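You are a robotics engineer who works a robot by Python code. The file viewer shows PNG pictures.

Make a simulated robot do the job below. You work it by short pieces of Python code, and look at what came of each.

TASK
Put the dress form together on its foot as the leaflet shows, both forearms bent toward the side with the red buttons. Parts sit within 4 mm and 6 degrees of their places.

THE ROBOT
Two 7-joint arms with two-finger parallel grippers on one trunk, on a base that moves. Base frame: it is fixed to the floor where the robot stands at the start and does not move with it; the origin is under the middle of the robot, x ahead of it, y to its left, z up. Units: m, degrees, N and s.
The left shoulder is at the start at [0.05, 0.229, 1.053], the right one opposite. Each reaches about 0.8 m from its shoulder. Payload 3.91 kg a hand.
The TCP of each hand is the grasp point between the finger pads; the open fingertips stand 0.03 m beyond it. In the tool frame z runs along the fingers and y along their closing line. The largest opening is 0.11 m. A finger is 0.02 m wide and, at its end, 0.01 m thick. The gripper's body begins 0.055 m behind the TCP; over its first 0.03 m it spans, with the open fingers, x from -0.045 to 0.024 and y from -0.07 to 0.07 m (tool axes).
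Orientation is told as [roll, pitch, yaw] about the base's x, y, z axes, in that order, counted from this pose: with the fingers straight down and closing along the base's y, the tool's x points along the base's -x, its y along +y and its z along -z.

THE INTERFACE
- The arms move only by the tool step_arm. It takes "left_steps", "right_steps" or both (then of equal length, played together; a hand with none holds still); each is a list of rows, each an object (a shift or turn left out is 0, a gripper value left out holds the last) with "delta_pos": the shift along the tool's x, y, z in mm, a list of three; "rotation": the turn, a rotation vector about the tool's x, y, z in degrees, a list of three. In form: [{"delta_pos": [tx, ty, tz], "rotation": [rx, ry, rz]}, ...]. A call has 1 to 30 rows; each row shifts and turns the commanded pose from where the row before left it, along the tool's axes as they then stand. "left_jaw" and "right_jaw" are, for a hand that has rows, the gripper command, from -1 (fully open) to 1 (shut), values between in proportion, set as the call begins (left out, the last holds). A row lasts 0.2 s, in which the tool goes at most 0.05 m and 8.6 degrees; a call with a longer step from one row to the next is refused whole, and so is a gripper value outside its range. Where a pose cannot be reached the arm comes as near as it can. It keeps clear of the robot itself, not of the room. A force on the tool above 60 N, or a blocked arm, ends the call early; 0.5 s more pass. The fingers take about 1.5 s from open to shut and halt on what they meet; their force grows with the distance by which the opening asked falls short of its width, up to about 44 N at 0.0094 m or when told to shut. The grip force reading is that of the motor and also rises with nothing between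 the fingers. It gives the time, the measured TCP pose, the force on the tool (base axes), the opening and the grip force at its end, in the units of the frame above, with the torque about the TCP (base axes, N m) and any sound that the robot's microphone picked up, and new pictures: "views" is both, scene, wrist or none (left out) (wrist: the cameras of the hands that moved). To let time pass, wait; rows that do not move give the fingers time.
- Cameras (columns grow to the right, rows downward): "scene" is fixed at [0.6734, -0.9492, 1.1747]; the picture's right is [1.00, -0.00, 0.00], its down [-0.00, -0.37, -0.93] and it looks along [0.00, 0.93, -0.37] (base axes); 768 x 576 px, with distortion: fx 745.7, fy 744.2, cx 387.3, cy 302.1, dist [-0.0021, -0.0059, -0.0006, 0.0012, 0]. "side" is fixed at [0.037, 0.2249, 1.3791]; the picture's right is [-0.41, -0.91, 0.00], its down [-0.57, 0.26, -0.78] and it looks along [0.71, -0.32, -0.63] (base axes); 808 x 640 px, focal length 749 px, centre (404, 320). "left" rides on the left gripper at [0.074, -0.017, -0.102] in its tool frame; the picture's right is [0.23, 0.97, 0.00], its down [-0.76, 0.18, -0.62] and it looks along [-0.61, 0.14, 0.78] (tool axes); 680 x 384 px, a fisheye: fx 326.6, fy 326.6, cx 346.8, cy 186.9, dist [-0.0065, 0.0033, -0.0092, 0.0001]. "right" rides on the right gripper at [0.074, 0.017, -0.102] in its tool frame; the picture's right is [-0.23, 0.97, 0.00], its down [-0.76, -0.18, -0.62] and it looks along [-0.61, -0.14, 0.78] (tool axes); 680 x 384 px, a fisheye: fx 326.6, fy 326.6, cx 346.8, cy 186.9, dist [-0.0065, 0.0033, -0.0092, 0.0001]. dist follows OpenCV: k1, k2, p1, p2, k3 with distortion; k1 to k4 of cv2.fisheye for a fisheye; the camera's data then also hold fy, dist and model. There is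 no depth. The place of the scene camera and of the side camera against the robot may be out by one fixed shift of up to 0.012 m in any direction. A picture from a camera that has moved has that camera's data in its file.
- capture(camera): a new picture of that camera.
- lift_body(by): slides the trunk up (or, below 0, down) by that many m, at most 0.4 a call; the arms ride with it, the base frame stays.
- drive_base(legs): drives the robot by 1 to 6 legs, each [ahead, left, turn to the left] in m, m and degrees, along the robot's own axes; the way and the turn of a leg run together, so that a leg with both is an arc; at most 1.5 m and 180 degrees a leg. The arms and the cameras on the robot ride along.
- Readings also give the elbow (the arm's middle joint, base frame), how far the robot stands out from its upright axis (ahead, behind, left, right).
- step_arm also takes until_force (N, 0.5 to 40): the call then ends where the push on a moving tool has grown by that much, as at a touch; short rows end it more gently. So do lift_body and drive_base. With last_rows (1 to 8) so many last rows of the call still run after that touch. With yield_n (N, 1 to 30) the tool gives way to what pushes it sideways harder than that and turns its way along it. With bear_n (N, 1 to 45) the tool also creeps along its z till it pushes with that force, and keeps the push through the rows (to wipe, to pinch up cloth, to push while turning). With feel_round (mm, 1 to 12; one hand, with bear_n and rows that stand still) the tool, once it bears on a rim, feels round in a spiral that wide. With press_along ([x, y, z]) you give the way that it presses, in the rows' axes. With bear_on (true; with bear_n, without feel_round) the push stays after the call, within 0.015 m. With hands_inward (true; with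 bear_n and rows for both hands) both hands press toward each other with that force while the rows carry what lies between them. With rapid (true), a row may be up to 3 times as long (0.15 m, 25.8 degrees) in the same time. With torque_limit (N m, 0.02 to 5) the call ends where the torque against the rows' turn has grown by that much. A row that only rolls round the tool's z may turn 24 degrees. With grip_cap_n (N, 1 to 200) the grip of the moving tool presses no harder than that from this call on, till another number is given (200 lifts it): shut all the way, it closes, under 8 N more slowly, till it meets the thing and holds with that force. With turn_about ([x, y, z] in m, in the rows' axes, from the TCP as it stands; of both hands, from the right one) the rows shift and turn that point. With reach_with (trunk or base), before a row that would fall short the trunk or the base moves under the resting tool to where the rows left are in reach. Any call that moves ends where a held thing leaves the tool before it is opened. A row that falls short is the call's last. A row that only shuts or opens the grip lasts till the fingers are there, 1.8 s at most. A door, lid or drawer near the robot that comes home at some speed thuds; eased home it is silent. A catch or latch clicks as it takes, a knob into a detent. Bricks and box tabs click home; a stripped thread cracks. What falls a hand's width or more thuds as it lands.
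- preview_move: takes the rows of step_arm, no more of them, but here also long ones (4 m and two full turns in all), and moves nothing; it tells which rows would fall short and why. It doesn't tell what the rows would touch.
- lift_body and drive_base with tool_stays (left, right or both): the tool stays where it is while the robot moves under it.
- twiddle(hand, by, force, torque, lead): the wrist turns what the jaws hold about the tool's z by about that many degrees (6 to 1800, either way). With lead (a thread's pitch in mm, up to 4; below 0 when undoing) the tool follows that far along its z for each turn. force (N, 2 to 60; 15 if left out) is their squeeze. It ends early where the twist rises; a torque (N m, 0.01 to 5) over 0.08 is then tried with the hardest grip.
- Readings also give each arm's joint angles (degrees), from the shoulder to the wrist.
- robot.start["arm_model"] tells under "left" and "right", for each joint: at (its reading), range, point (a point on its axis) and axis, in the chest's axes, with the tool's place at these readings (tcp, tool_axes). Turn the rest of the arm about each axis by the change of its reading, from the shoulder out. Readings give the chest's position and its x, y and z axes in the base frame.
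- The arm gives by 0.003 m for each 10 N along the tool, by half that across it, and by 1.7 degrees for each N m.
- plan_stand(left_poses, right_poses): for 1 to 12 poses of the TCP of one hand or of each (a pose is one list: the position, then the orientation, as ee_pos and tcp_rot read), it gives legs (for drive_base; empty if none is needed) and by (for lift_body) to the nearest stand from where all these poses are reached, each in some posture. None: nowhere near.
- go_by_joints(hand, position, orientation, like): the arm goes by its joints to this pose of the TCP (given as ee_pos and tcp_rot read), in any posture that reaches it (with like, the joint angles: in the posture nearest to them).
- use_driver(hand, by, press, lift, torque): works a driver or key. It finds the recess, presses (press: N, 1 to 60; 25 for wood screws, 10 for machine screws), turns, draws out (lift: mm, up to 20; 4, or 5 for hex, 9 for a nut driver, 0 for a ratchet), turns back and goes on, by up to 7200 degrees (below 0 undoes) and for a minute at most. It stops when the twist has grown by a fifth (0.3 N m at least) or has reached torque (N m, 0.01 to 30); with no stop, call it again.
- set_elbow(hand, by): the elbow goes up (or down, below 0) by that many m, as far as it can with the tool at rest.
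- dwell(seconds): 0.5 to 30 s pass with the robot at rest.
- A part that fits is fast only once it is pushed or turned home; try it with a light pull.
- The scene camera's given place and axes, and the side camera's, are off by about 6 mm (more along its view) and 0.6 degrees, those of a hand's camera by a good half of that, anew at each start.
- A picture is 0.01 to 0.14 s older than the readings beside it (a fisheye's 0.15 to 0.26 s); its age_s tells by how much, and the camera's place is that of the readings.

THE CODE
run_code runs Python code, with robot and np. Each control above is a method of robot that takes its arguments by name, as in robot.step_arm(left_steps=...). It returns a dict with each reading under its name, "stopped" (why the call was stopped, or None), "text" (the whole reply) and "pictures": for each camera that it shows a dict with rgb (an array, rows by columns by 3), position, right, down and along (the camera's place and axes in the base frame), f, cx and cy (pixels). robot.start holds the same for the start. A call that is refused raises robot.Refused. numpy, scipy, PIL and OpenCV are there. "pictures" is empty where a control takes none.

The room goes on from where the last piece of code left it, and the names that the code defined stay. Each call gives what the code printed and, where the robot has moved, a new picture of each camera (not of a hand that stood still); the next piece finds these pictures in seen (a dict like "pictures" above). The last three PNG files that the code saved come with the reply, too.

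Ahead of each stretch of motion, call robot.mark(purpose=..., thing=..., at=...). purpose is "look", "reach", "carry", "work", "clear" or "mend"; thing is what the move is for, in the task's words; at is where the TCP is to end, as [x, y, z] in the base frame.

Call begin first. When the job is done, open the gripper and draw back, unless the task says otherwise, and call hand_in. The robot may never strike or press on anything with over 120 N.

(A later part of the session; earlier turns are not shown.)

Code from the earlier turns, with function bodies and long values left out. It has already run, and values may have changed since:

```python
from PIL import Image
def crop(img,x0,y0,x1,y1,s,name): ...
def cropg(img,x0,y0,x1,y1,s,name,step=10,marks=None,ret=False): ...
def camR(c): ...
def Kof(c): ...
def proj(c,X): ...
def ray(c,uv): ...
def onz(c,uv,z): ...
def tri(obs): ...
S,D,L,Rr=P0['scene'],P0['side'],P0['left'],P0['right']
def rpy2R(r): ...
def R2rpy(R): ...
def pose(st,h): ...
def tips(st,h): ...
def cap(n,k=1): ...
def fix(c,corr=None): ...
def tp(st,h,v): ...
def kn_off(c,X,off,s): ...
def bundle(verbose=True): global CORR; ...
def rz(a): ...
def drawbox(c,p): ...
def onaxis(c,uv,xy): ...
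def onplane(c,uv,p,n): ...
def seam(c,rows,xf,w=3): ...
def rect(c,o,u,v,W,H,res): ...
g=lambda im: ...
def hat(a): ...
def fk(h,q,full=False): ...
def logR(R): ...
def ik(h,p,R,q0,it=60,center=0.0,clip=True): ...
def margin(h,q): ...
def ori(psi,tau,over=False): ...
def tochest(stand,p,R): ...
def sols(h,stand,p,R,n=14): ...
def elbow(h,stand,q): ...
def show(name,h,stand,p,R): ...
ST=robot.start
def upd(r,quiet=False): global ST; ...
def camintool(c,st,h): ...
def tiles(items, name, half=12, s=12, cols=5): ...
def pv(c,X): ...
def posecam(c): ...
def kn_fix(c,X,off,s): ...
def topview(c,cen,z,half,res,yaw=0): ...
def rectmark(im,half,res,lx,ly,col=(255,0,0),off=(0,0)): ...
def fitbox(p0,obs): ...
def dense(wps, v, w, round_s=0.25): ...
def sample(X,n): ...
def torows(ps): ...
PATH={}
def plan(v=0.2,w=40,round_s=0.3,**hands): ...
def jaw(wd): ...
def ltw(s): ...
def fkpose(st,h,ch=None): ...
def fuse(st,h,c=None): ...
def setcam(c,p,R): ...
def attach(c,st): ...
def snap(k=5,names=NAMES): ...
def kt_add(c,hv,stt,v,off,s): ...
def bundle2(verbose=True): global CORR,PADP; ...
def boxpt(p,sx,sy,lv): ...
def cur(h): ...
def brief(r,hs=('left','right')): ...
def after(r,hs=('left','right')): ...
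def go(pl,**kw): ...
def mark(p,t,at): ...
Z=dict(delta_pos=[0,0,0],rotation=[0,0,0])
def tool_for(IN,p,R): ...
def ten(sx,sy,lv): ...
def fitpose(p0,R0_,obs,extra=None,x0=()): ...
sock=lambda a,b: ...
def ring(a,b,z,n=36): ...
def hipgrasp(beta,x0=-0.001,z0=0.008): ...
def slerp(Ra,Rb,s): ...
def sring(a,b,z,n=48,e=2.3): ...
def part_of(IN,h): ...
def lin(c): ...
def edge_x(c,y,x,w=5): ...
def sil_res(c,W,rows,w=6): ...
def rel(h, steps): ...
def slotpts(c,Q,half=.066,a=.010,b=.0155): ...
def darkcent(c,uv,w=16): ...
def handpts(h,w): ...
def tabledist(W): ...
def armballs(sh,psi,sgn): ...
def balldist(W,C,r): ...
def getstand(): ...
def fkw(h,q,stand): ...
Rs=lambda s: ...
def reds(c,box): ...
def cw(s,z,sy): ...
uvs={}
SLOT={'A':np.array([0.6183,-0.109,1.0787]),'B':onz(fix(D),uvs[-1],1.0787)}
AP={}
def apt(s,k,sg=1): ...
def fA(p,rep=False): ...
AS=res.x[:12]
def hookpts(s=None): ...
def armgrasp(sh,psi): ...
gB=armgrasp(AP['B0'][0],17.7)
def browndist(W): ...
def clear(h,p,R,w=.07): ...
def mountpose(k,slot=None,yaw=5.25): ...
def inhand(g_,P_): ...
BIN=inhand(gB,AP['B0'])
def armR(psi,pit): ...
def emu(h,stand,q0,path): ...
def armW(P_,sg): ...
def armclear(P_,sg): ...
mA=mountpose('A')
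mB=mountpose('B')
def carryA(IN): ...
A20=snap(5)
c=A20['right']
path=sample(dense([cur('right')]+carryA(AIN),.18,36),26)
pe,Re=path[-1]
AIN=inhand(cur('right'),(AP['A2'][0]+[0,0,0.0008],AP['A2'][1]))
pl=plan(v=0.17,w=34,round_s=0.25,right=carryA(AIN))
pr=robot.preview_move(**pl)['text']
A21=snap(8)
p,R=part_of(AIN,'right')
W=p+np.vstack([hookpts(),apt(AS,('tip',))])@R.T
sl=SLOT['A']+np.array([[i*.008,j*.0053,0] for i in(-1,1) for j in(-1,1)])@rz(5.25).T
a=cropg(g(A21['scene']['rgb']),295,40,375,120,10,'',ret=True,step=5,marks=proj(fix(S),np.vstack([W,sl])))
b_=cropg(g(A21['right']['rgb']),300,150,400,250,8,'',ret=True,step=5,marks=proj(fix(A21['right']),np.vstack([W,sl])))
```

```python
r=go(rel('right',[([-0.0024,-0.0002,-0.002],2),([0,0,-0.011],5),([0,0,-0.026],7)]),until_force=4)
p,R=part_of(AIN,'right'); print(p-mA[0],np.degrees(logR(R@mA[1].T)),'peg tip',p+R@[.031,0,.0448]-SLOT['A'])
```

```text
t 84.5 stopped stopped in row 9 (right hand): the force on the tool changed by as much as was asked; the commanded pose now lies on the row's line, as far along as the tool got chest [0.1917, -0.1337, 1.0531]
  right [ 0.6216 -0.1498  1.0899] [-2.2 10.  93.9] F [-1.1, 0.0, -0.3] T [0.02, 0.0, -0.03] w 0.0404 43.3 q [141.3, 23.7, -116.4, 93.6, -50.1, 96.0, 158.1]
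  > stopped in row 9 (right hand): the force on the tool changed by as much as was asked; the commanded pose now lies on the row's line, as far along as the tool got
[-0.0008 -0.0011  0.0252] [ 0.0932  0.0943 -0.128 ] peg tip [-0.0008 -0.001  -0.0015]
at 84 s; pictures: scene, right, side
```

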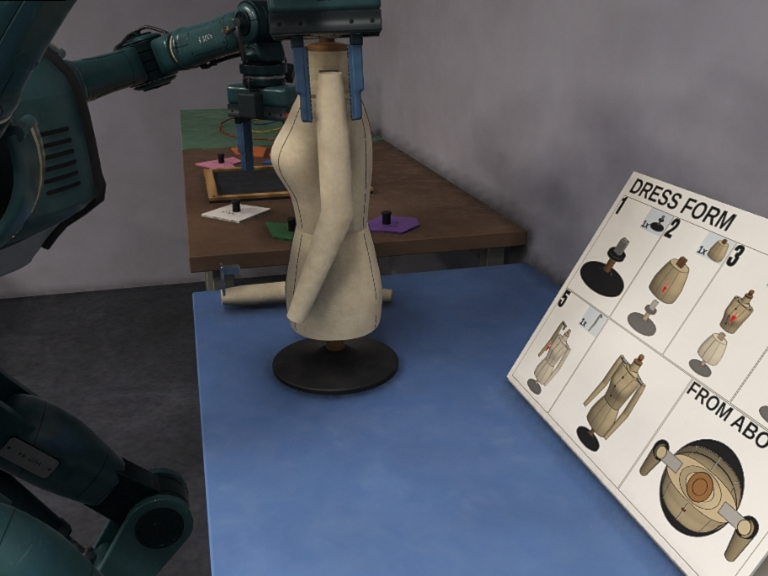

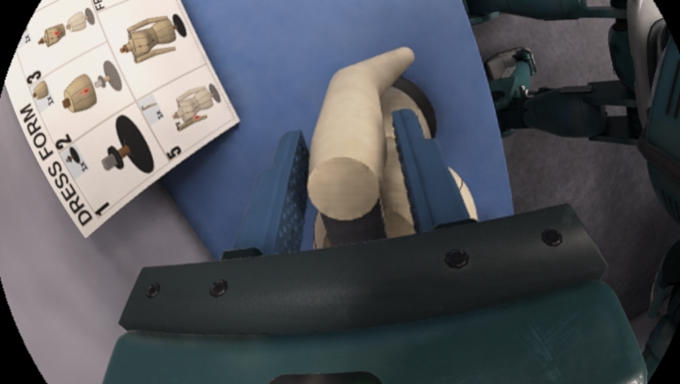

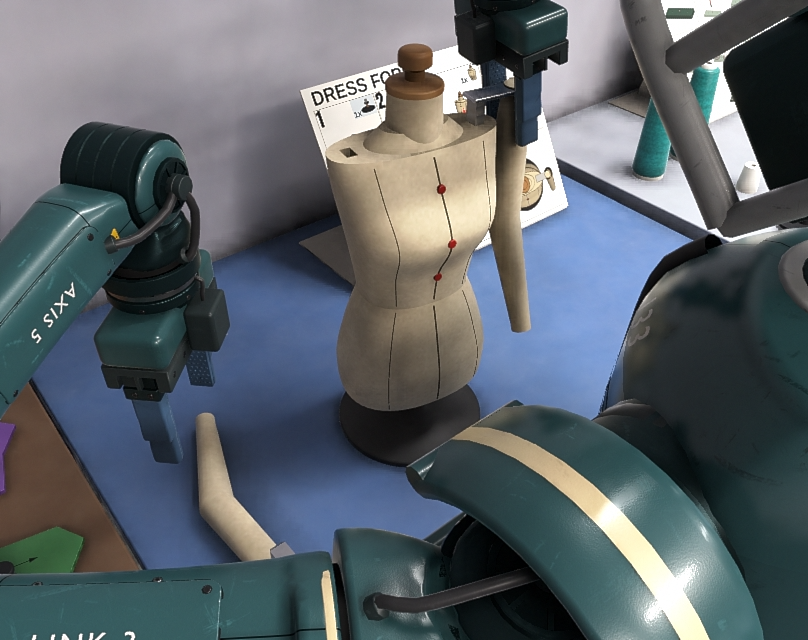

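```python
A22=snap(8); st22=ST
p,R=part_of(AIN,'right'); W=p+np.vstack([hookpts(),apt(AS,('tip',))])@R.T
a=cropg(A22['side']['rgb'],455,80,505,135,14,'',ret=True,step=5,marks=proj(fix(D),np.vstack([W])))
b_=cropg(A20['side']['rgb'],455,80,505,135,14,'',ret=True,step=5,marks=proj(fix(D),sl))
Image.fromarray(np.hstack([a,b_])).save('a.png')
a=cropg(g(A22['scene']['rgb']),295,40,375,120,10,'',ret=True,step=5,marks=proj(fix(S),np.vstack([W,sl])))
b_=cropg(g(A20['scene']['rgb']),295,40,375,120,10,'',ret=True,step=5,marks=proj(fix(S),sl))
Image.fromarray(np.hstack([a,b_])).save('b.png')
print(reds(A22['side'],(420,170,470,290)),reds(A20['side'],(420,170,470,290)))
```

```text
[[440.7572 188.7081]
 [451.6921 243.8909]
 [437.4293 276.6262]] [[440.7257 188.6991]
 [451.7082 243.9259]
 [437.4285 276.6217]]
at 84 s; pictures: a.png, b.png
```

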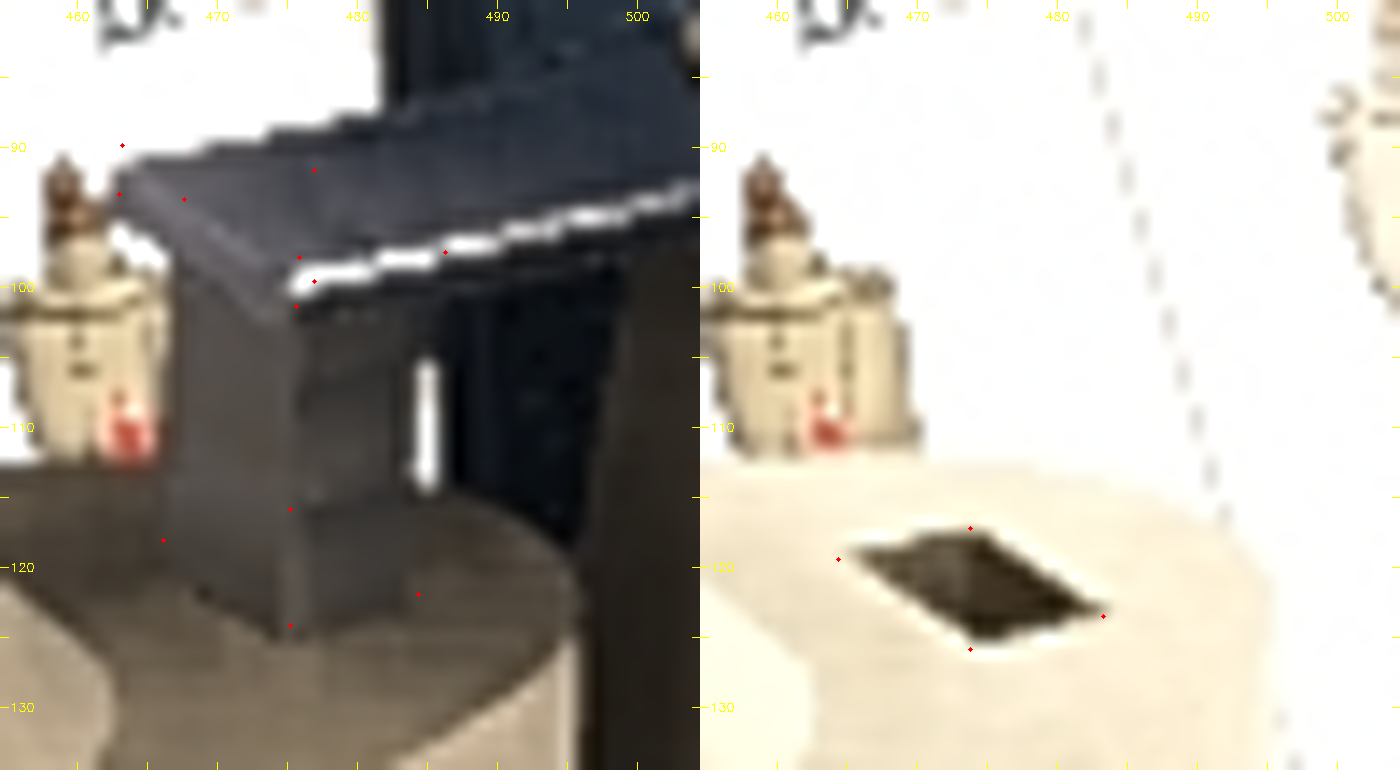

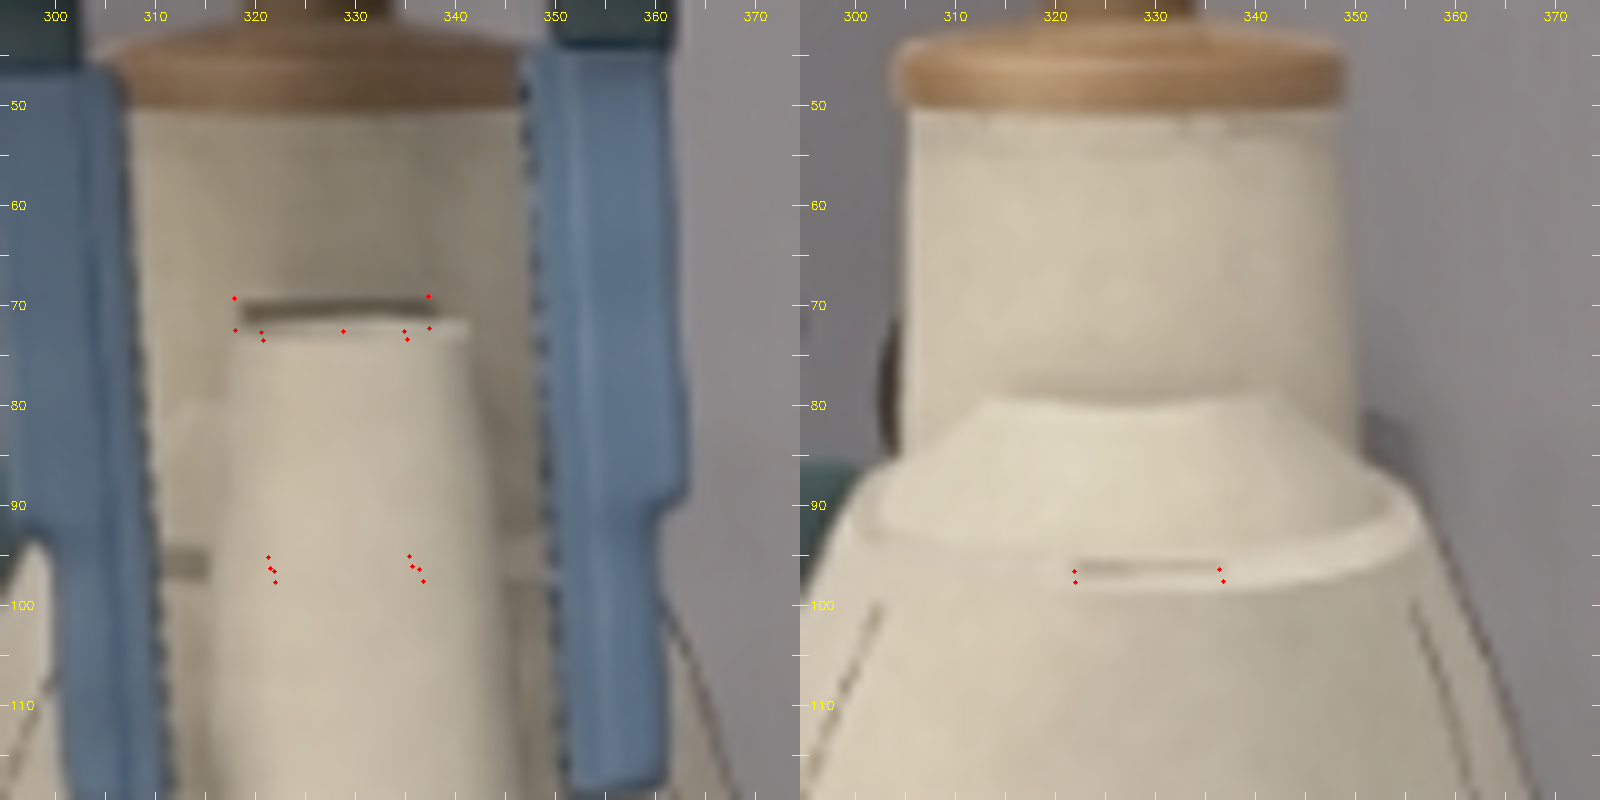

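```python
r=go(rel('right',[([0,0.0007,0],1),([0,0,-0.006],3),([0,0,-0.022],6)]),until_force=6)
p,R=part_of(AIN,'right'); print(p-mA[0],np.degrees(logR(R@mA[1].T)),'peg tip',p+R@[.031,0,.0448]-SLOT['A'])
```

```text
t 87.2 stopped stopped in row 10 (right hand): the force on the tool changed by as much as was asked; the commanded pose now lies on the row's line, as far along as the tool got chest [0.1916, -0.1339, 1.0531]
  right [ 0.6209 -0.1494  1.0656] [-2.2  9.9 93.9] F [-0.3, -1.8, 1.3] T [0.03, -0.03, -0.05] w 0.0404 43.5 q [139.8, 24.3, -117.2, 96.7, -51.6, 93.0, 159.7]
  > stopped in row 10 (right hand): the force on the tool changed by as much as was asked; the commanded pose now lies on the row's line, as far along as the tool got
[-0.0016 -0.0007  0.0009] [ 0.1598  0.043  -0.1054] peg tip [-0.0015 -0.0006 -0.0258]
at 87 s; pictures: scene, right, side
```

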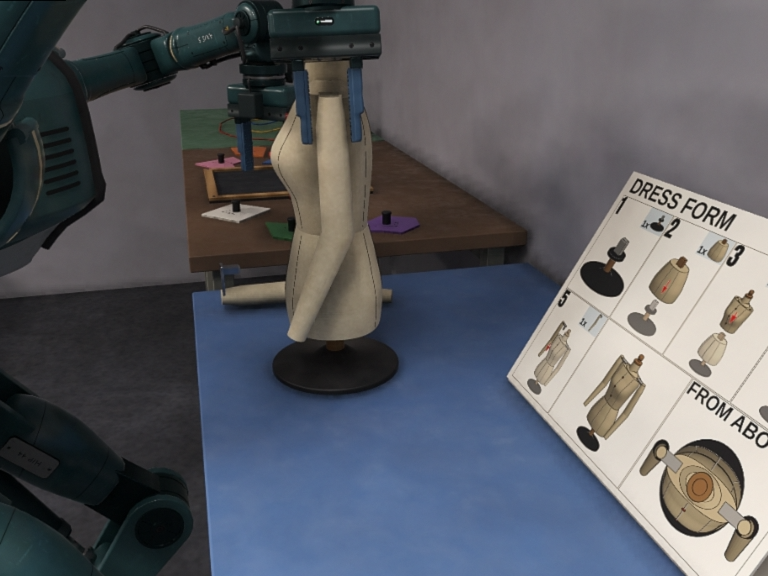

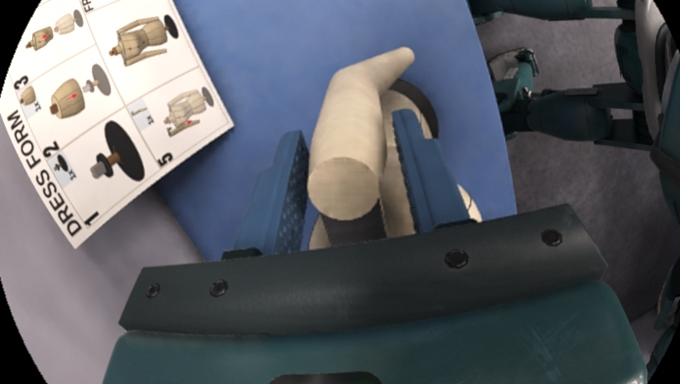

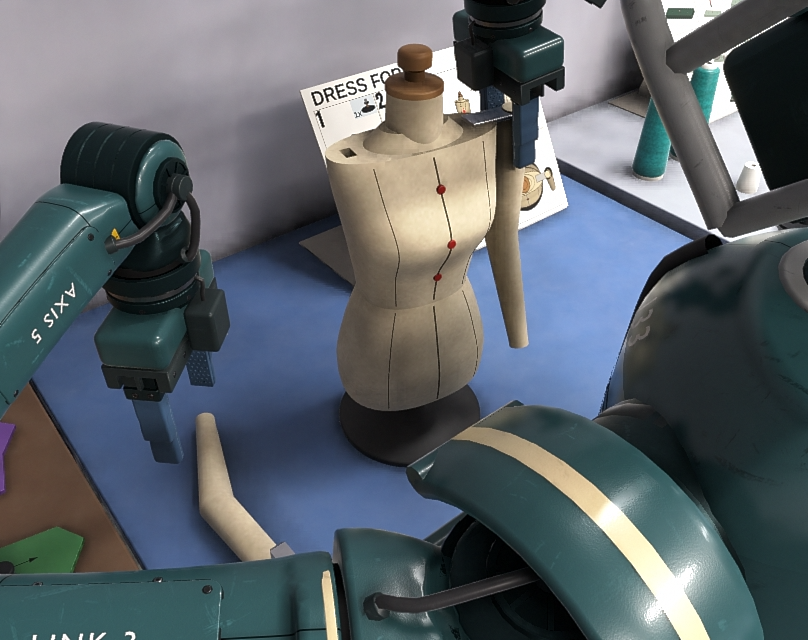

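```python
p0,Rc0=cur('right'); pr_=np.array([0.60,-0.30,1.09])
mark('clear','first arm of the dress form',pr_)
r=go(dict(right_steps=[Z]),right_jaw=jaw(0.068))
pl=plan(v=0.16,round_s=0.25,right=[(p0+rz(5.25)@[0,-0.06,0.022],Rc0,0.6),(pr_,rz(-15)@Rc0)])
r=go(pl)
A23=snap(6); st23=ST
uv=darkcent(A23['side'],pv(D,SLOT['B']),14).mean(0); print(uv,uvs[-1],reds(A23['side'],(420,170,470,290)))
def segdist(a,b,c,d):
    s=np.linspace(0,1,40)[:,None]; return np.linalg.norm((a+(b-a)*s)[:,None]-(c+(d-c)*s)[None],axis=2).min()
s0=getstand()
for back in(0.07,0.11,0.14):
    for z in(1.053,1.11,1.16):
        s_=(s0[0]-back*.967,s0[1]-back*.254,z,14.7)
        q1,e1=ik('left',*tochest(s_,*gB),[-5,35,-50,110,-70,-45,100],60,center=8)
        q2,e2=ik('left',*tochest(s_,*tool_for(BIN,mB[0]+[0,0,.06],mB[1])),[120,10,-112,64,-65,95,130],60,center=8)
        P_=fk('left',q2,True)[2]@rz(14.7).T+s_[:3]
        print(back,z,q1.round(0),round(e1,3),q2.round(0),round(e2,3),'LOS',round(segdist(P_[1],P_[3],D['position'],SLOT['B']),3),round(segdist(P_[3],P_[5],D['position'],SLOT['B']),3))
```

```text
t 88.0 stopped None chest [0.1916, -0.1337, 1.0532]
  right [ 0.621  -0.148   1.0668] [-2.2  9.9 93.9] F [-0.5, 0.0, -0.3] T [0.03, 0.02, 0.03] w 0.068 0.1 q [139.8, 24.1, -117.2, 96.5, -51.6, 92.9, 159.7]
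  > left_mean force: [0.07, 0.04, -0.05]
  > right_mean force: [-0.38, -0.53, 0.44]
right 9 rows, max 31.0 4.9
t 90.1 stopped None chest [0.1917, -0.1336, 1.0532]
  right [ 0.6007 -0.3007  1.0903] [-2.1 10.1 79.1] F [0.0, 0.3, -1.2] T [0.01, -0.01, 0.0] w 0.068 0.0 q [152.1, 49.1, -123.5, 109.7, -54.2, 104.2, 165.2]
[348.1864 151.9602] [348.1189 152.0601] [[440.7149 188.6944]
 [451.4478 244.1393]
 [437.3327 276.7182]]
0.07 1.053 [-12.  48. -43. 127. -58. -57.  91.] 0.0 [ 132.    7. -116.   57.  -54.  103.  124.] 0.0 LOS 0.024 0.047
0.07 1.11 [-11.  44. -46. 115. -67. -54. 101.] 0.0 [ 128.   11. -114.   67.  -59.   97.  130.] 0.0 LOS 0.021 0.086
0.07 1.16 [-10.  40. -48. 104. -75. -52. 110.] 0.0 [ 123.   13. -113.   73.  -64.   93.  135.] 0.0 LOS 0.011 0.117
0.11 1.053 [ -6.  45. -41. 122. -52. -54.  88.] 0.0 [ 126.   -0. -116.   39.  -58.  107.  115.] 0.0 LOS 0.005 0.005
0.11 1.11 [ -6.  42. -45. 111. -62. -50.  98.] 0.0 [ 123.    5. -114.   52.  -62.  100.  122.] 0.0 LOS 0.006 0.047
0.11 1.16 [ -5.  38. -47. 100. -71. -48. 108.] 0.0 [ 118.    8. -113.   60.  -66.   95.  127.] 0.0 LOS 0.009 0.079
0.14 1.053 [ -1.  43. -41. 118. -48. -51.  85.] 0.0 [ 118.  -11. -107.   12.  -73.  113.  102.] 0.003 LOS 0.066 0.053
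0.14 1.11 [ -1.  39. -44. 107. -59. -48.  96.] 0.0 [ 118.   -1. -113.   37.  -66.  103.  115.] 0.0 LOS 0.019 0.022
0.14 1.16 [ -1.  36. -46.  96. -69. -46. 107.] 0.0 [ 115.    3. -112.   46.  -69.   97.  120.] 0.0 LOS 0.019 0.049
at 90 s; pictures: scene, right, side
```

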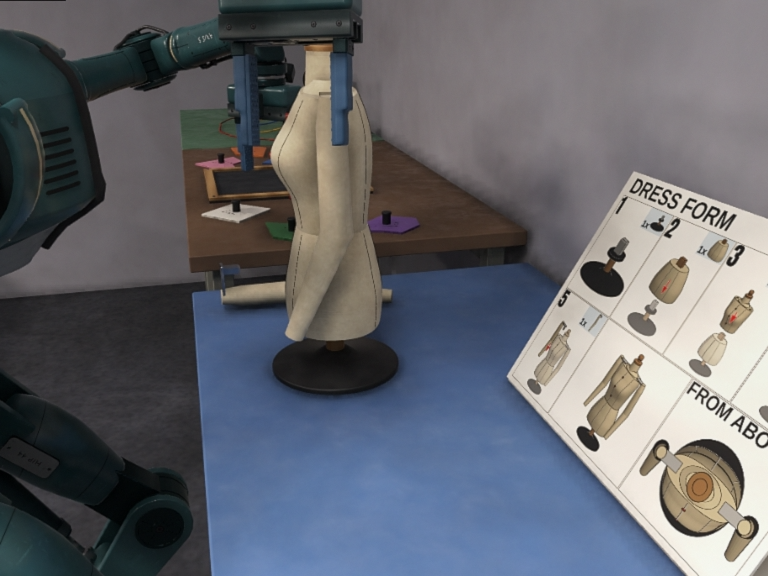

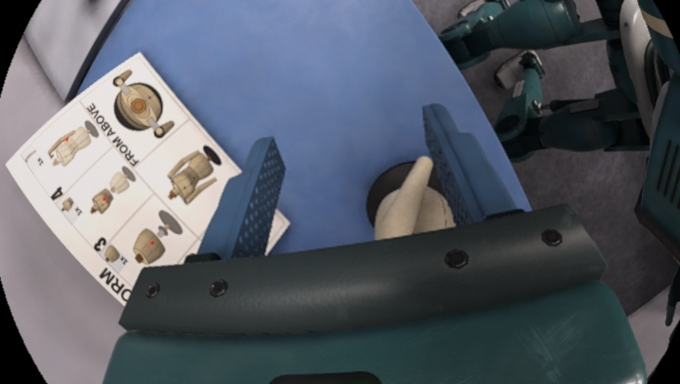

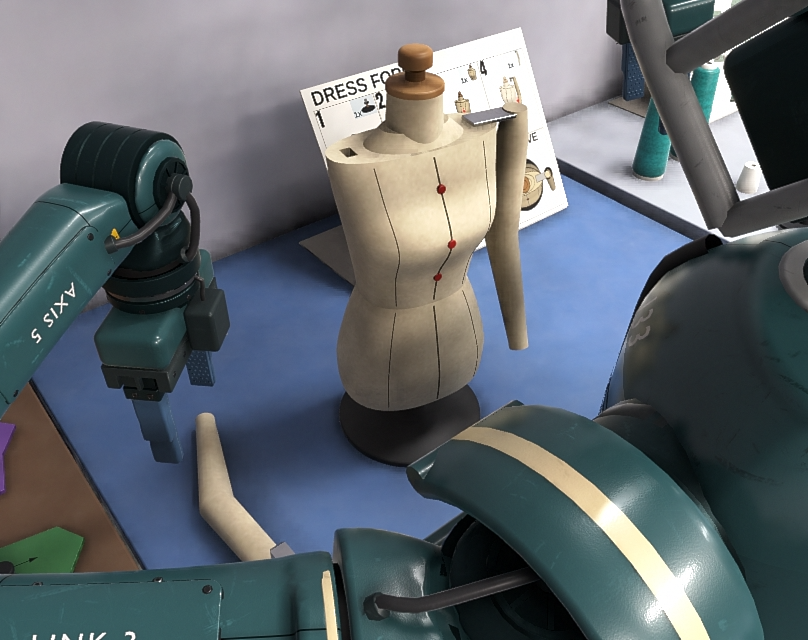

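```python
for bx,by,hd in((0.05,-0.02,0),(0.06,0.0,0),(0.07,-0.03,0),(0.08,-0.06,0),(0.04,-0.02,-8)):
    for z in(1.053,1.13):
        s_=(bx,by,z,hd)
        q1,e1=ik('left',*tochest(s_,*gB),[-5,35,-50,110,-70,-45,100],60,center=8)
        q2,e2=ik('left',*tochest(s_,*tool_for(BIN,mB[0]+[0,0,.04],mB[1])),[120,10,-112,64,-65,95,130],60,center=8)
        P_=fk('left',q2,True)[2]@rz(hd).T+s_[:3]
        print(s_,q1.round(0),round(e1,3),q2.round(0),round(e2,3),'LOS',round(segdist(P_[1],P_[3],D['position'],SLOT['B']),3),round(segdist(P_[3],P_[5],D['position'],SLOT['B']),3))
c=A23['left']; W=AP['B0'][0]+np.vstack([hookpts(),apt(AS,('tip',),-1)])@AP['B0'][1].T
cropg(c['rgb'],260,0,550,160,5,'a.png',marks=proj(fix(c),W))
W=mA[0]+np.vstack([hookpts()[[0,1,2,3,12]],apt(AS,('tip',))])@mA[1].T
cropg(A23['side']['rgb'],420,90,560,360,4,'b.png',marks=proj(fix(D),W))
```

```text
(0.05, -0.02, 1.053, 0) [-10.  26. -44. 122. -65. -70.  80.] 0.0 [ 125.    0. -117.   42.  -57.  106.  131.] 0.0 LOS 0.074 0.072
(0.05, -0.02, 1.13, 0) [ -9.  25. -47. 106. -72. -67.  94.] 0.0 [ 120.    6. -115.   56.  -62.   97.  140.] 0.0 LOS 0.082 0.118
(0.06, 0.0, 1.053, 0) [-10.  23. -47. 121. -68. -71.  79.] 0.0 [ 126.   -2. -117.   43.  -55.  106.  134.] 0.0 LOS 0.087 0.084
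(0.06, 0.0, 1.13, 0) [-10.  23. -49. 106. -74. -68.  94.] 0.0 [ 121.    4. -115.   57.  -60.   97.  142.] 0.0 LOS 0.095 0.128
(0.07, -0.03, 1.053, 0) [-13.  29. -44. 125. -67. -70.  81.] 0.0 [ 129.    5. -118.   53.  -54.  104.  136.] 0.0 LOS 0.086 0.093
(0.07, -0.03, 1.13, 0) [-12.  28. -47. 109. -73. -67.  96.] 0.0 [ 123.   10. -116.   65.  -60.   95.  143.] 0.0 LOS 0.085 0.135
(0.08, -0.06, 1.053, 0) [-16.  35. -42. 127. -65. -70.  85.] 0.0 [ 131.   11. -119.   60.  -55.  102.  136.] 0.0 LOS 0.081 0.097
(0.08, -0.06, 1.13, 0) [-15.  33. -45. 111. -73. -67.  99.] 0.0 [ 125.   16. -117.   72.  -61.   94.  143.] 0.0 LOS 0.073 0.138
(0.04, -0.02, 1.053, -8) [-16.  29. -39. 125. -66. -73.  83.] 0.0 [ 129.   12. -120.   53.  -57.  104.  137.] 0.0 LOS 0.091 0.096
(0.04, -0.02, 1.13, -8) [-14.  28. -42. 109. -72. -70.  97.] 0.0 [ 123.   17. -118.   65.  -62.   97.  144.] 0.0 LOS 0.089 0.136
at 90 s; pictures: a.png, b.png
```

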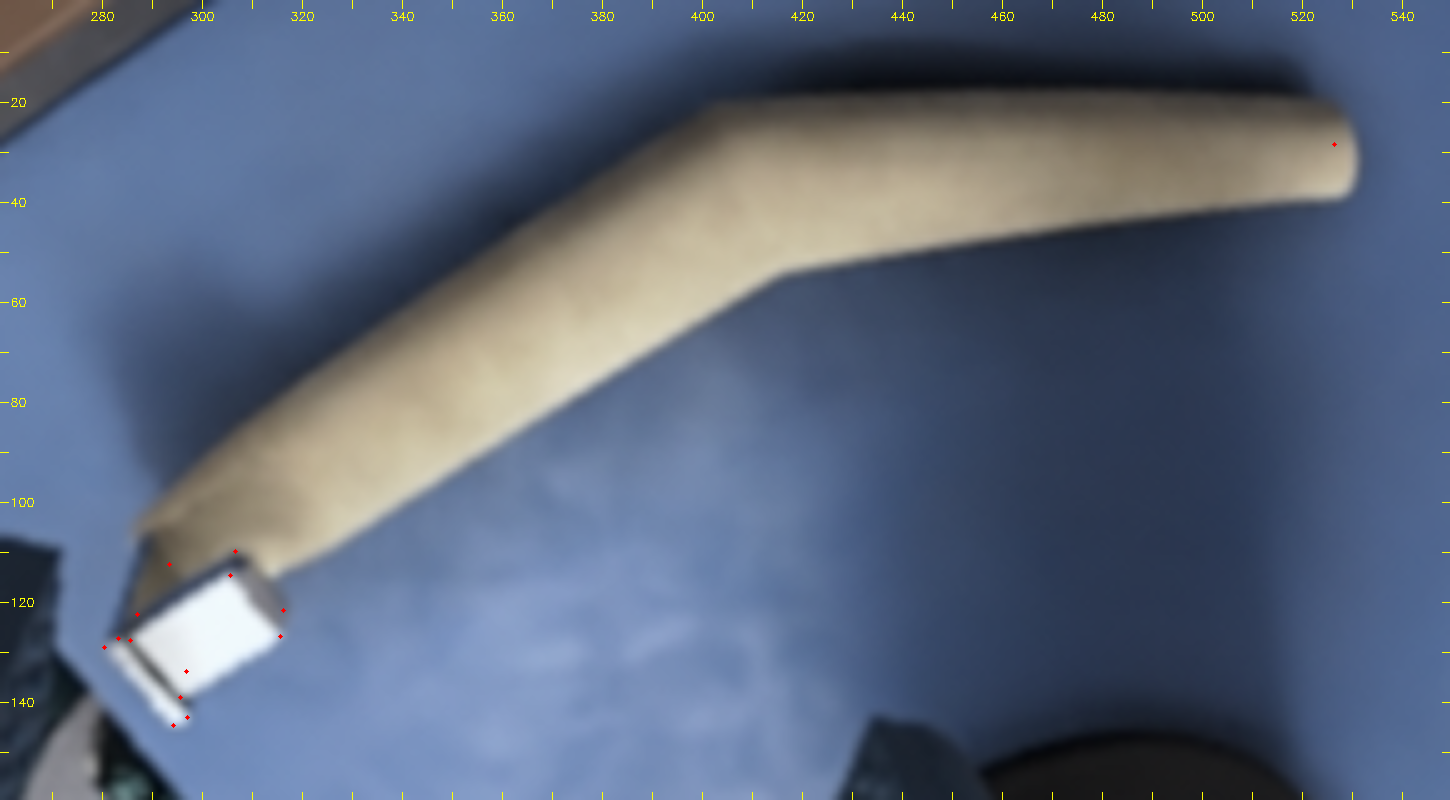

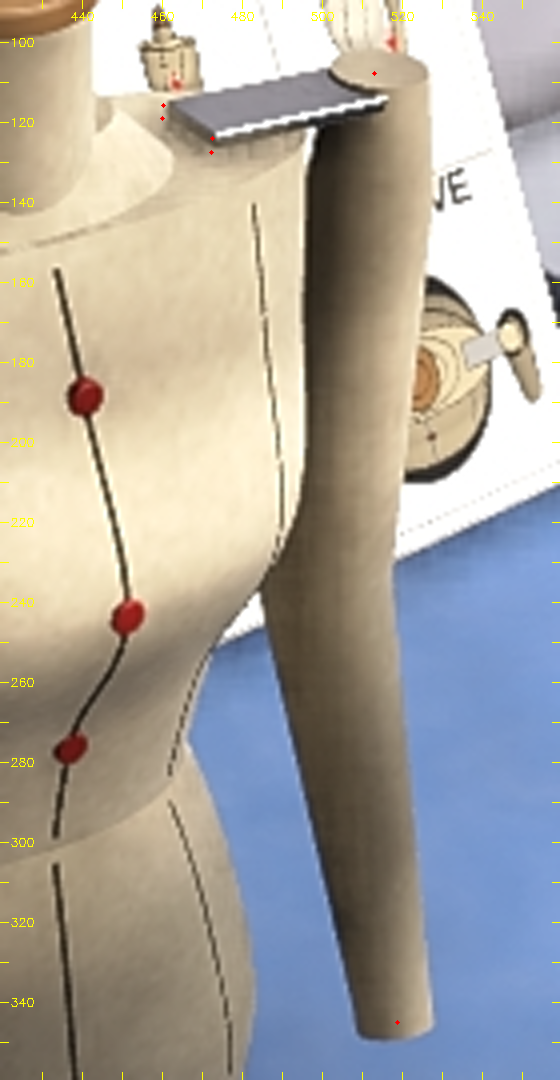

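```python
mark('reach','second arm of the dress form',gB[0])
r=after(robot.drive_base(legs=[[-0.115,0.139,-14.7]]))
if r['stopped'] is None: r=after(robot.lift_body(by=0.085))
stand=getstand(); print(stand); q0=np.array(ST['left_joint angles'])
pBpre=gB[0]-0.06*gB[1][:,2]+[0,0,0.012]
qb,e=ik('left',*tochest(stand,pBpre,gB[1]),[-5,30,-50,110,-70,-65,95]); print(qb.round(0),e)
for s in np.linspace(0,1,9):
    q=q0+(qb-q0)*s; p,R=fkw('left',q,stand); print(round(s,2),p,R[:,2],R[:,0],clear('left',p,R),elbow('left',stand,q))
```

```text
t 92.0 stopped None chest [0.0612, -0.016, 1.0543]
  left [0.4444 0.2422 0.9594] [  -0.1    0.1 -134.1] F [-0.4, 0.2, 0.3] T [0.03, 0.0, 0.0] w 0.0747 0.1 q [99.2, 61.3, -82.0, 117.7, -78.5, 102.1, 103.1]
  right [ 0.4177 -0.2768  1.0908] [-2.1 10.1 65. ] F [-0.2, 0.0, -1.1] T [0.0, -0.03, 0.02] w 0.068 0.1 q [152.0, 49.0, -123.5, 109.6, -54.2, 104.2, 165.2]
t 93.6 stopped None chest [0.0598, -0.0158, 1.1395]
  left [0.4436 0.2424 1.0436] [  -0.1    0.1 -134.2] F [1.2, 0.1, 0.4] T [0.02, 0.03, 0.0] w 0.0747 0.0 q [99.0, 61.3, -82.0, 117.7, -78.6, 102.0, 103.2]
  right [ 0.4166 -0.2768  1.1745] [-2.  10.2 65. ] F [-0.6, 0.1, 0.1] T [0.02, -0.01, 0.02] w 0.068 0.0 q [152.0, 49.0, -123.6, 109.8, -54.3, 104.0, 165.2]
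(0.0598, -0.0158, 1.1395, np.float64(0.6016437372926898))
[-14.  27. -55. 113. -78. -75.  94.] 4.156563934437096e-08
0.0 [0.4429 0.2423 1.0442] [-0.0003  0.0009 -1.    ] [0.696  0.7181 0.0005] [0.293 0.229 0.224 0.183] [0.2684 0.4778 1.1683]
0.12 [0.4578 0.1523 0.9887] [-0.0051 -0.353  -0.9356] [ 0.7307  0.6374 -0.2445] [0.225 0.189 0.148 0.118] [0.2898 0.4648 1.1268]
0.25 [0.4596 0.069  0.9561] [ 0.0009 -0.6738 -0.7389] [ 0.7037  0.5255 -0.4782] [0.186 0.202 0.13  0.064] [0.2987 0.4503 1.077 ]
0.38 [0.4607 0.0061 0.9433] [ 0.0823 -0.8914 -0.4457] [ 0.6208  0.3957 -0.6768] [0.175 0.176 0.112 0.045] [0.2924 0.4344 1.023 ]
0.5 [ 0.4687 -0.0259  0.9378] [ 0.2742 -0.9514 -0.14  ] [ 0.4971  0.2648 -0.8263] [0.126 0.157 0.074 0.035] [0.2697 0.4172 0.9699]
0.62 [ 0.481  -0.0221  0.9229] [ 0.5527 -0.8299  0.0756] [ 0.3489  0.148  -0.9254] [0.083 0.116 0.061 0.024] [0.2311 0.3987 0.9227]
0.75 [0.4832 0.0148 0.8867] [ 0.8311 -0.5415  0.127 ] [ 0.1858  0.0552 -0.981 ] [0.042 0.105 0.06  0.042] [0.1786 0.3791 0.8863]
0.88 [0.4554 0.0752 0.8299] [ 0.9903 -0.1386  0.011 ] [ 0.0095 -0.0116 -0.9999] [0.03  0.103 0.003 0.076] [0.1156 0.3585 0.8648]
1.0 [0.3817 0.1437 0.7689] [ 0.9352  0.2984 -0.1908] [-0.1818 -0.058  -0.9816] [0.032 0.07  0.026 0.168] [0.0468 0.3372 0.8609]
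at 94 s; pictures: scene, right, left, side
```

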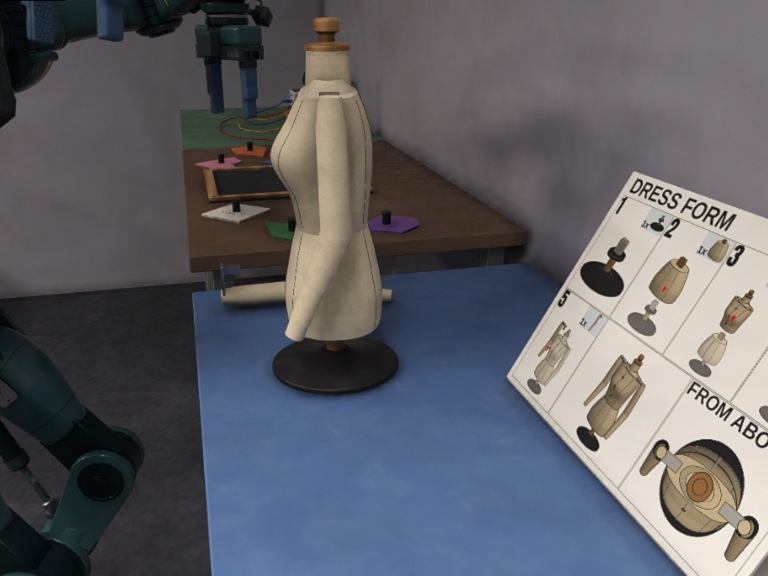

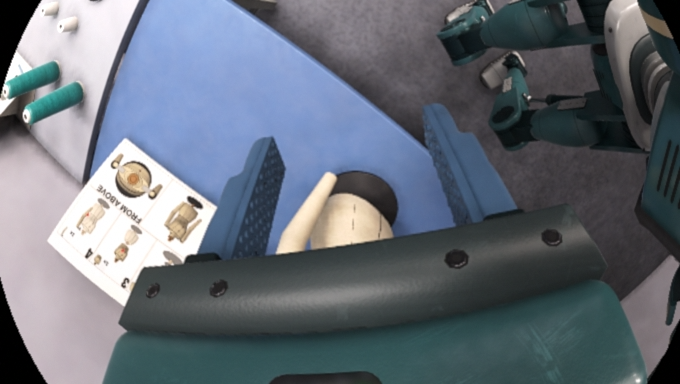

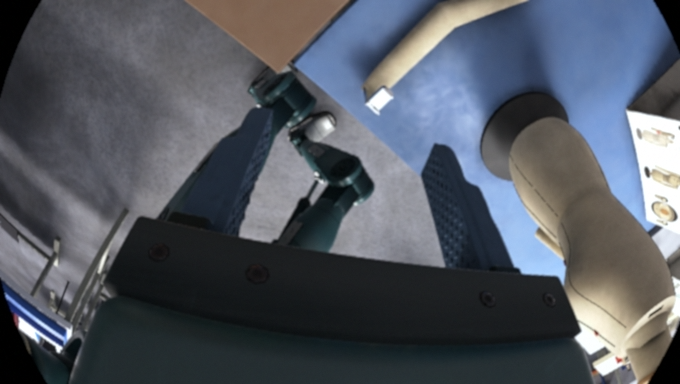

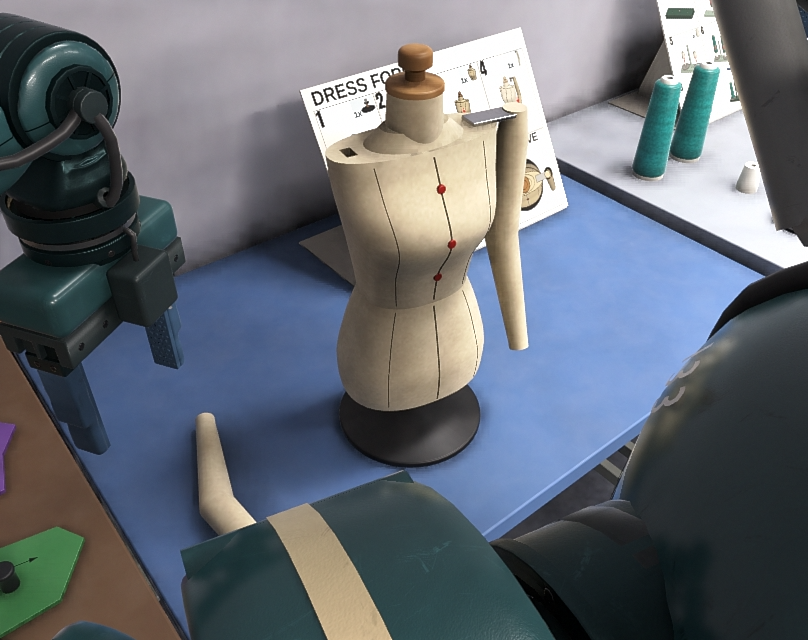

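```python
Rs=lambda s:fkw('left',q0+(qb-q0)*s,stand)[1]
pBpre=gB[0]-0.07*gB[1][:,2]+[0,0,0.008]
wl=[(np.array([.435,.10,.97]),Rs(.25)),(np.array([.425,.02,.94]),Rs(.5)),(np.array([.425,.035,.88]),Rs(.75)),(np.array([.395,.085,.82]),Rs(.88)),(pBpre,gB[1],0.85)]
pl=plan(v=0.2,w=41,round_s=0.22,left=wl)
print(np.array([clear('left',p,R,.07) for p,R in PATH['left']]).T)
E=emu('left',stand,q0,PATH['left']); print(E[::3].round(0),E[-1].round(0))
print(robot.preview_move(**pl)['text'])
def carryB(IN):
    return [tool_for(IN,AP['B0'][0]+[0.02,0.006,.07],armR(16,6))+(0.6,),tool_for(IN,[.53,.22,.90],armR(8,26)),tool_for(IN,[.60,.22,1.03],armR(-25,58)),tool_for(IN,mB[0]+[0,.045,.065],armR(-80,86)),tool_for(IN,mB[0]+[0,0,.065],mB[1])+(0.5,),tool_for(IN,mB[0]+[0,0,.037],mB[1])+(0.25,)]
path=sample(dense([gB]+carryB(BIN),.17,34),28)
print(np.array([armclear((p+R@BIN[0],R@BIN[1]),-1)+tuple(clear('left',p,R,.04)[[0,1,3]]) for p,R in path]).T)
print(emu('left',stand,E[-1,:7],[PATH['left'][-1]]+path)[::3].round(0))
full=PATH['left'][::2]+[PATH['left'][-1]]+path[::3]+[path[-1]]
print(len(full),robot.preview_move(left_steps=torows(full))['text'])
```

```text
left 27 rows, max 30.1 8.0
[[ 0.293  0.29   0.276  0.258  0.24   0.223  0.207  0.197  0.192  0.188  0.177  0.154  0.132  0.113  0.096  0.082  0.07   0.058  0.054  0.059  0.062  0.071
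   0.074  0.067  0.057  0.043  0.032  0.03 ]
 [ 0.229  0.226  0.213  0.2    0.195  0.196  0.202  0.192  0.171  0.152  0.139  0.133  0.135  0.125  0.105  0.092  0.094  0.097  0.109  0.122  0.106  0.1
   0.096  0.089  0.083  0.081  0.075  0.073]
 [ 0.223  0.221  0.21   0.189  0.164  0.144  0.131  0.131  0.137  0.129  0.106  0.078  0.053  0.042  0.027  0.024  0.038  0.057  0.065  0.052  0.038  0.041
   0.024 -0.001  0.003  0.014  0.027  0.029]
 [ 0.183  0.181  0.171  0.158  0.14   0.121  0.104  0.095  0.089  0.084  0.081  0.078  0.077  0.078  0.083  0.088  0.091  0.094  0.099  0.107  0.123  0.129
   0.135  0.142  0.151  0.162  0.173  0.175]]
[[ 99.  61. -82. 118. -78. 101. 103.   0.]
 [ 88.  63. -80. 121. -74.  78. 103.   0.]
 [ 74.  62. -80. 123. -72.  51.  98.   0.]
 [ 60.  62. -80. 126. -68.  24.  94.   0.]
 [ 31.  55. -65. 126. -57.   6.  76.   0.]
 [ -4.  39. -41. 125. -62.  -1.  68.   0.]
 [-29.   6. -20. 121. -66.  10.  55.   0.]
 [-44. -23.  -7. 117. -59.  20.  36.   0.]
 [-47. -23.  -7. 114.  -1.  15. -23.  16.]] [-46. -23.  -9. 113.  35.  18. -55.   2.]
left hand would fall short: row 22 (row 22: the arm would meet the robot's body; short by 0.023 m and 8.0 degrees; no clear posture reaches the last pose from here; it does with the base -0.071 m ahead and 0.071 to the left; it does with the tool turned by [-5.0, 14.0, 0.0] degrees about the base axes; with reach_with the robot looks for a place from which the rows are in reach)
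[[0.001 0.003 0.017 0.033 0.047 0.05  0.049 0.05  0.05  0.049 0.05  0.053 0.057 0.065 0.072 0.078 0.085 0.093 0.103 0.113 0.125 0.139 0.148 0.148 0.146 0.138
  0.128 0.121 0.12 ]
 [0.148 0.147 0.144 0.14  0.139 0.145 0.152 0.161 0.169 0.164 0.152 0.136 0.119 0.099 0.078 0.056 0.038 0.025 0.02  0.022 0.031 0.045 0.041 0.026 0.014 0.011
  0.01  0.003 0.002]
 [0.009 0.011 0.028 0.029 0.037 0.059 0.089 0.126 0.154 0.172 0.191 0.21  0.23  0.25  0.268 0.282 0.295 0.31  0.324 0.339 0.354 0.368 0.377 0.377 0.375 0.367
  0.357 0.35  0.349]
 [0.049 0.049 0.049 0.049 0.049 0.056 0.075 0.093 0.107 0.126 0.146 0.166 0.185 0.205 0.225 0.244 0.264 0.284 0.303 0.323 0.343 0.362 0.376 0.385 0.392 0.387
  0.38  0.374 0.373]
 [0.159 0.157 0.15  0.143 0.138 0.133 0.133 0.131 0.126 0.121 0.118 0.115 0.112 0.109 0.104 0.096 0.09  0.087 0.088 0.081 0.074 0.069 0.062 0.048 0.036 0.029
  0.025 0.023 0.023]]
[[ -31.  -23.   -2.  105.   44.   14.  -63.    3.]
 [ -31.  -23.   -5.  115.  102.   14. -122.    0.]
 [ -13.   -4.  -11.  126.  151.   55. -157.    0.]
 [  14.   -0.   -1.  124.  164.   90. -172.   64.]
 [  36.   -0.    3.  113.  164.  115. -172.  145.]
 [  51.    1.    3.  103.  164.  115. -172.  233.]
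 [  61.    2.   -0.  100.  164.  115. -172.  327.]
 [  70.    1.   -2.   98.  164.  115. -172.  422.]
 [  75.   -4.   -8.   90.  164.  115. -172.  426.]
 [  71.   -3.  -10.   93.  164.  115. -172.  421.]]
26 left hand would fall short: row 11, 12, 13, 14 (row 11: the arm would meet the robot's body; short by 0.022 m and 8.0 degrees; another posture of the arm reaches the last pose; with reach_with the robot looks for a place from which the rows are in reach)
at 94 s; pictures: scene, side
```

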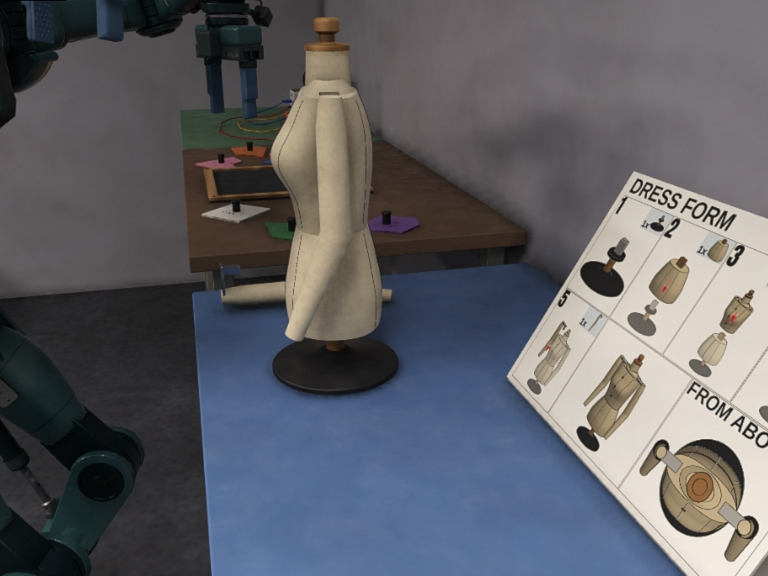

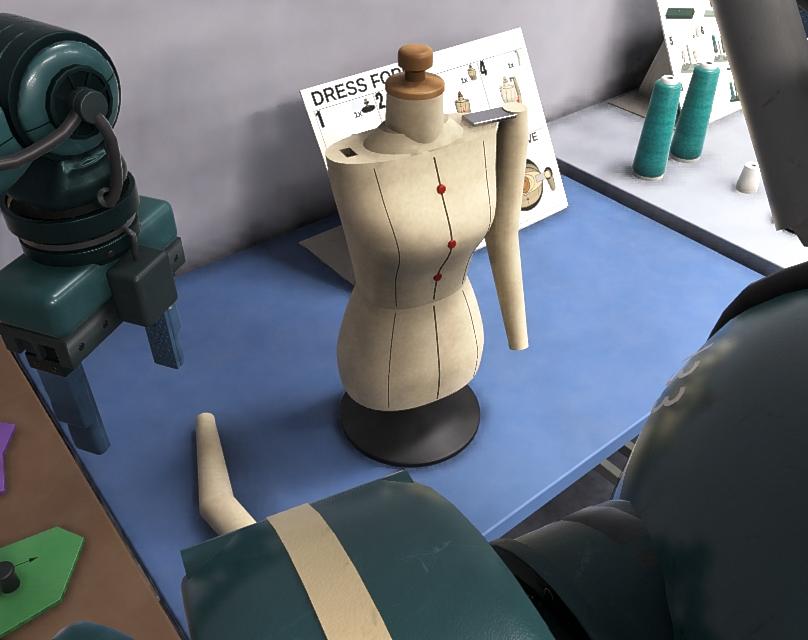

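```python
def P6(p,R): return [float(x) for x in p]+[float(x) for x in R2rpy(R)]
for bk,up in((0,0),(0.03,0.005),(0.0,0.04),(0.0,0.075),(0.02,0.075)):
    print(bk,up,robot.plan_stand(left_poses=[P6(gB[0]-bk*gB[1][:,2]+[0,0,up],gB[1])])['text'])
pB1=gB[0]-0.005*gB[1][:,2]+[0,0,0.08]; pB2=gB[0]-0.008*gB[1][:,2]+[0,0,0.022]
qb,e=ik('left',*tochest(stand,pB1,gB[1]),[-5,30,-50,110,-70,-65,95]); print(qb.round(0),e)
for s in np.linspace(0,1,9):
    q=q0+(qb-q0)*s; p,R=fkw('left',q,stand); print(round(s,2),p,R[:,2],R[:,0],clear('left',p,R))
for sh_ in([0,0,0],[-.02,.05,0],[0,.1,0]):
    wl=[]
    for s in(.125,.25,.375,.5,.625,.75,.875,1):
        p,R=fkw('left',q0+(qb-q0)*s,stand); wl.append((p+np.array(sh_)*np.sin(np.pi*s),R))
    wl.append((pB2,gB[1],0.4))
    pl=plan(v=0.2,w=41,round_s=0.22,left=wl)
    print(np.array([clear('left',p,R,.07) for p,R in PATH['left']]).min(0))
    E=emu('left',stand,q0,PATH['left']); print(E[::5].round(0),E[-1].round(0))
    print(robot.preview_move(**pl)['text'])
```

```text
0 0 legs: []
by: 0.0
0.03 0.005 legs: []
by: 0.0
0.0 0.04 legs: []
by: 0.0
0.0 0.075 legs: []
by: 0.0
0.02 0.075 legs: []
by: 0.0
[ -9.  28. -49. 122. -66. -73.  82.] 5.090175830496996e-08
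0.0 [0.4429 0.2423 1.0442] [-0.0003  0.0009 -1.    ] [0.696  0.7181 0.0005] [0.293 0.229 0.224 0.183]
0.12 [0.4514 0.1481 0.9975] [-0.0102 -0.366  -0.9305] [ 0.7606  0.6013 -0.2449] [0.233 0.197 0.155 0.119]
0.25 [0.4479 0.062  0.9781] [-0.0193 -0.6977 -0.7161] [ 0.7581  0.4567 -0.4655] [0.206 0.22  0.151 0.071]
0.38 [ 0.4471 -0.001   0.9817] [ 0.0465 -0.918  -0.3937] [ 0.6998  0.3112 -0.643 ] [0.212 0.208 0.145 0.055]
0.5 [ 0.4589 -0.0302  0.9931] [ 0.2318 -0.9712 -0.0558] [ 0.601   0.1881 -0.7768] [0.173 0.19  0.118 0.049]
0.62 [ 0.4814 -0.0212  0.9917] [ 0.5172 -0.8364  0.1814] [ 0.4688  0.0995 -0.8777] [0.142 0.153 0.11  0.019]
0.75 [0.4994 0.0218 0.9618] [ 0.8126 -0.5355  0.23  ] [ 0.2976  0.042  -0.9538] [0.108 0.13  0.074 0.028]
0.88 [0.4898 0.0877 0.9015] [ 0.9886 -0.1286  0.0785] [ 0.0789 -0.0022 -0.9969] [0.062 0.13  0.052 0.059]
1.0 [0.4332 0.1601 0.8265] [ 0.9352  0.2984 -0.1908] [-0.1818 -0.058  -0.9816] [0.057 0.056 0.035 0.133]
left 30 rows, max 39.5 8.4
[0.032 0.05  0.022 0.014]
[[ 98.  61. -82. 118. -78. 101. 103.   0.]
 [ 79.  55. -79. 119. -74.  60.  98.   0.]
 [ 56.  48. -73. 120. -69.  20.  92.   0.]
 [ 27.  40. -59. 121. -68. -12.  86.   0.]
 [  7.  33. -54. 121. -68. -45.  84.   0.]
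 [-10.  27. -48. 120. -68. -71.  83.   0.]] [-10.  26. -50. 110. -72. -69.  92.   0.]
every row is in reach
left 30 rows, max 33.1 8.4
[0.032 0.05  0.022 0.048]
[[ 98.  61. -82. 118. -78. 101. 103.   0.]
 [ 79.  62. -79. 122. -71.  60.  94.   0.]
 [ 53.  59. -71. 125. -53.  22.  76.   0.]
 [ 10.  41. -40. 125. -43.   1.  58.   0.]
 [-18.   9. -22. 124. -56. -12.  53.   0.]
 [-36. -22. -10. 120. -88. -16.  67.   0.]] [ -33.  -13.  -12.  110. -103.  -23.   89.    0.]
every row is in reach
left 30 rows, max 28.2 8.4
[0.032 0.05  0.012 0.064]
[[ 98.  61. -82. 118. -79. 101. 103.   0.]
 [ 79.  65. -79. 118. -66.  63.  86.   0.]
 [ 52.  65. -69. 120. -36.  30.  60.   0.]
 [  9.  46. -35. 123. -15.   8.  35.   0.]
 [-19.   7. -16. 124. -26.  -7.  24.   0.]
 [-37. -23.  -1. 120. -63.   0.  33.  53.]] [-34. -23.  -1. 110.  37.   9. -60.  22.]
left hand would fall short: row 23 (row 23: the arm would meet the robot's body; short by 0.009 m and 3.0 degrees; another posture of the arm reaches the last pose; with reach_with the robot looks for a place from which the rows are in reach)
at 94 s; pictures: scene, side
```

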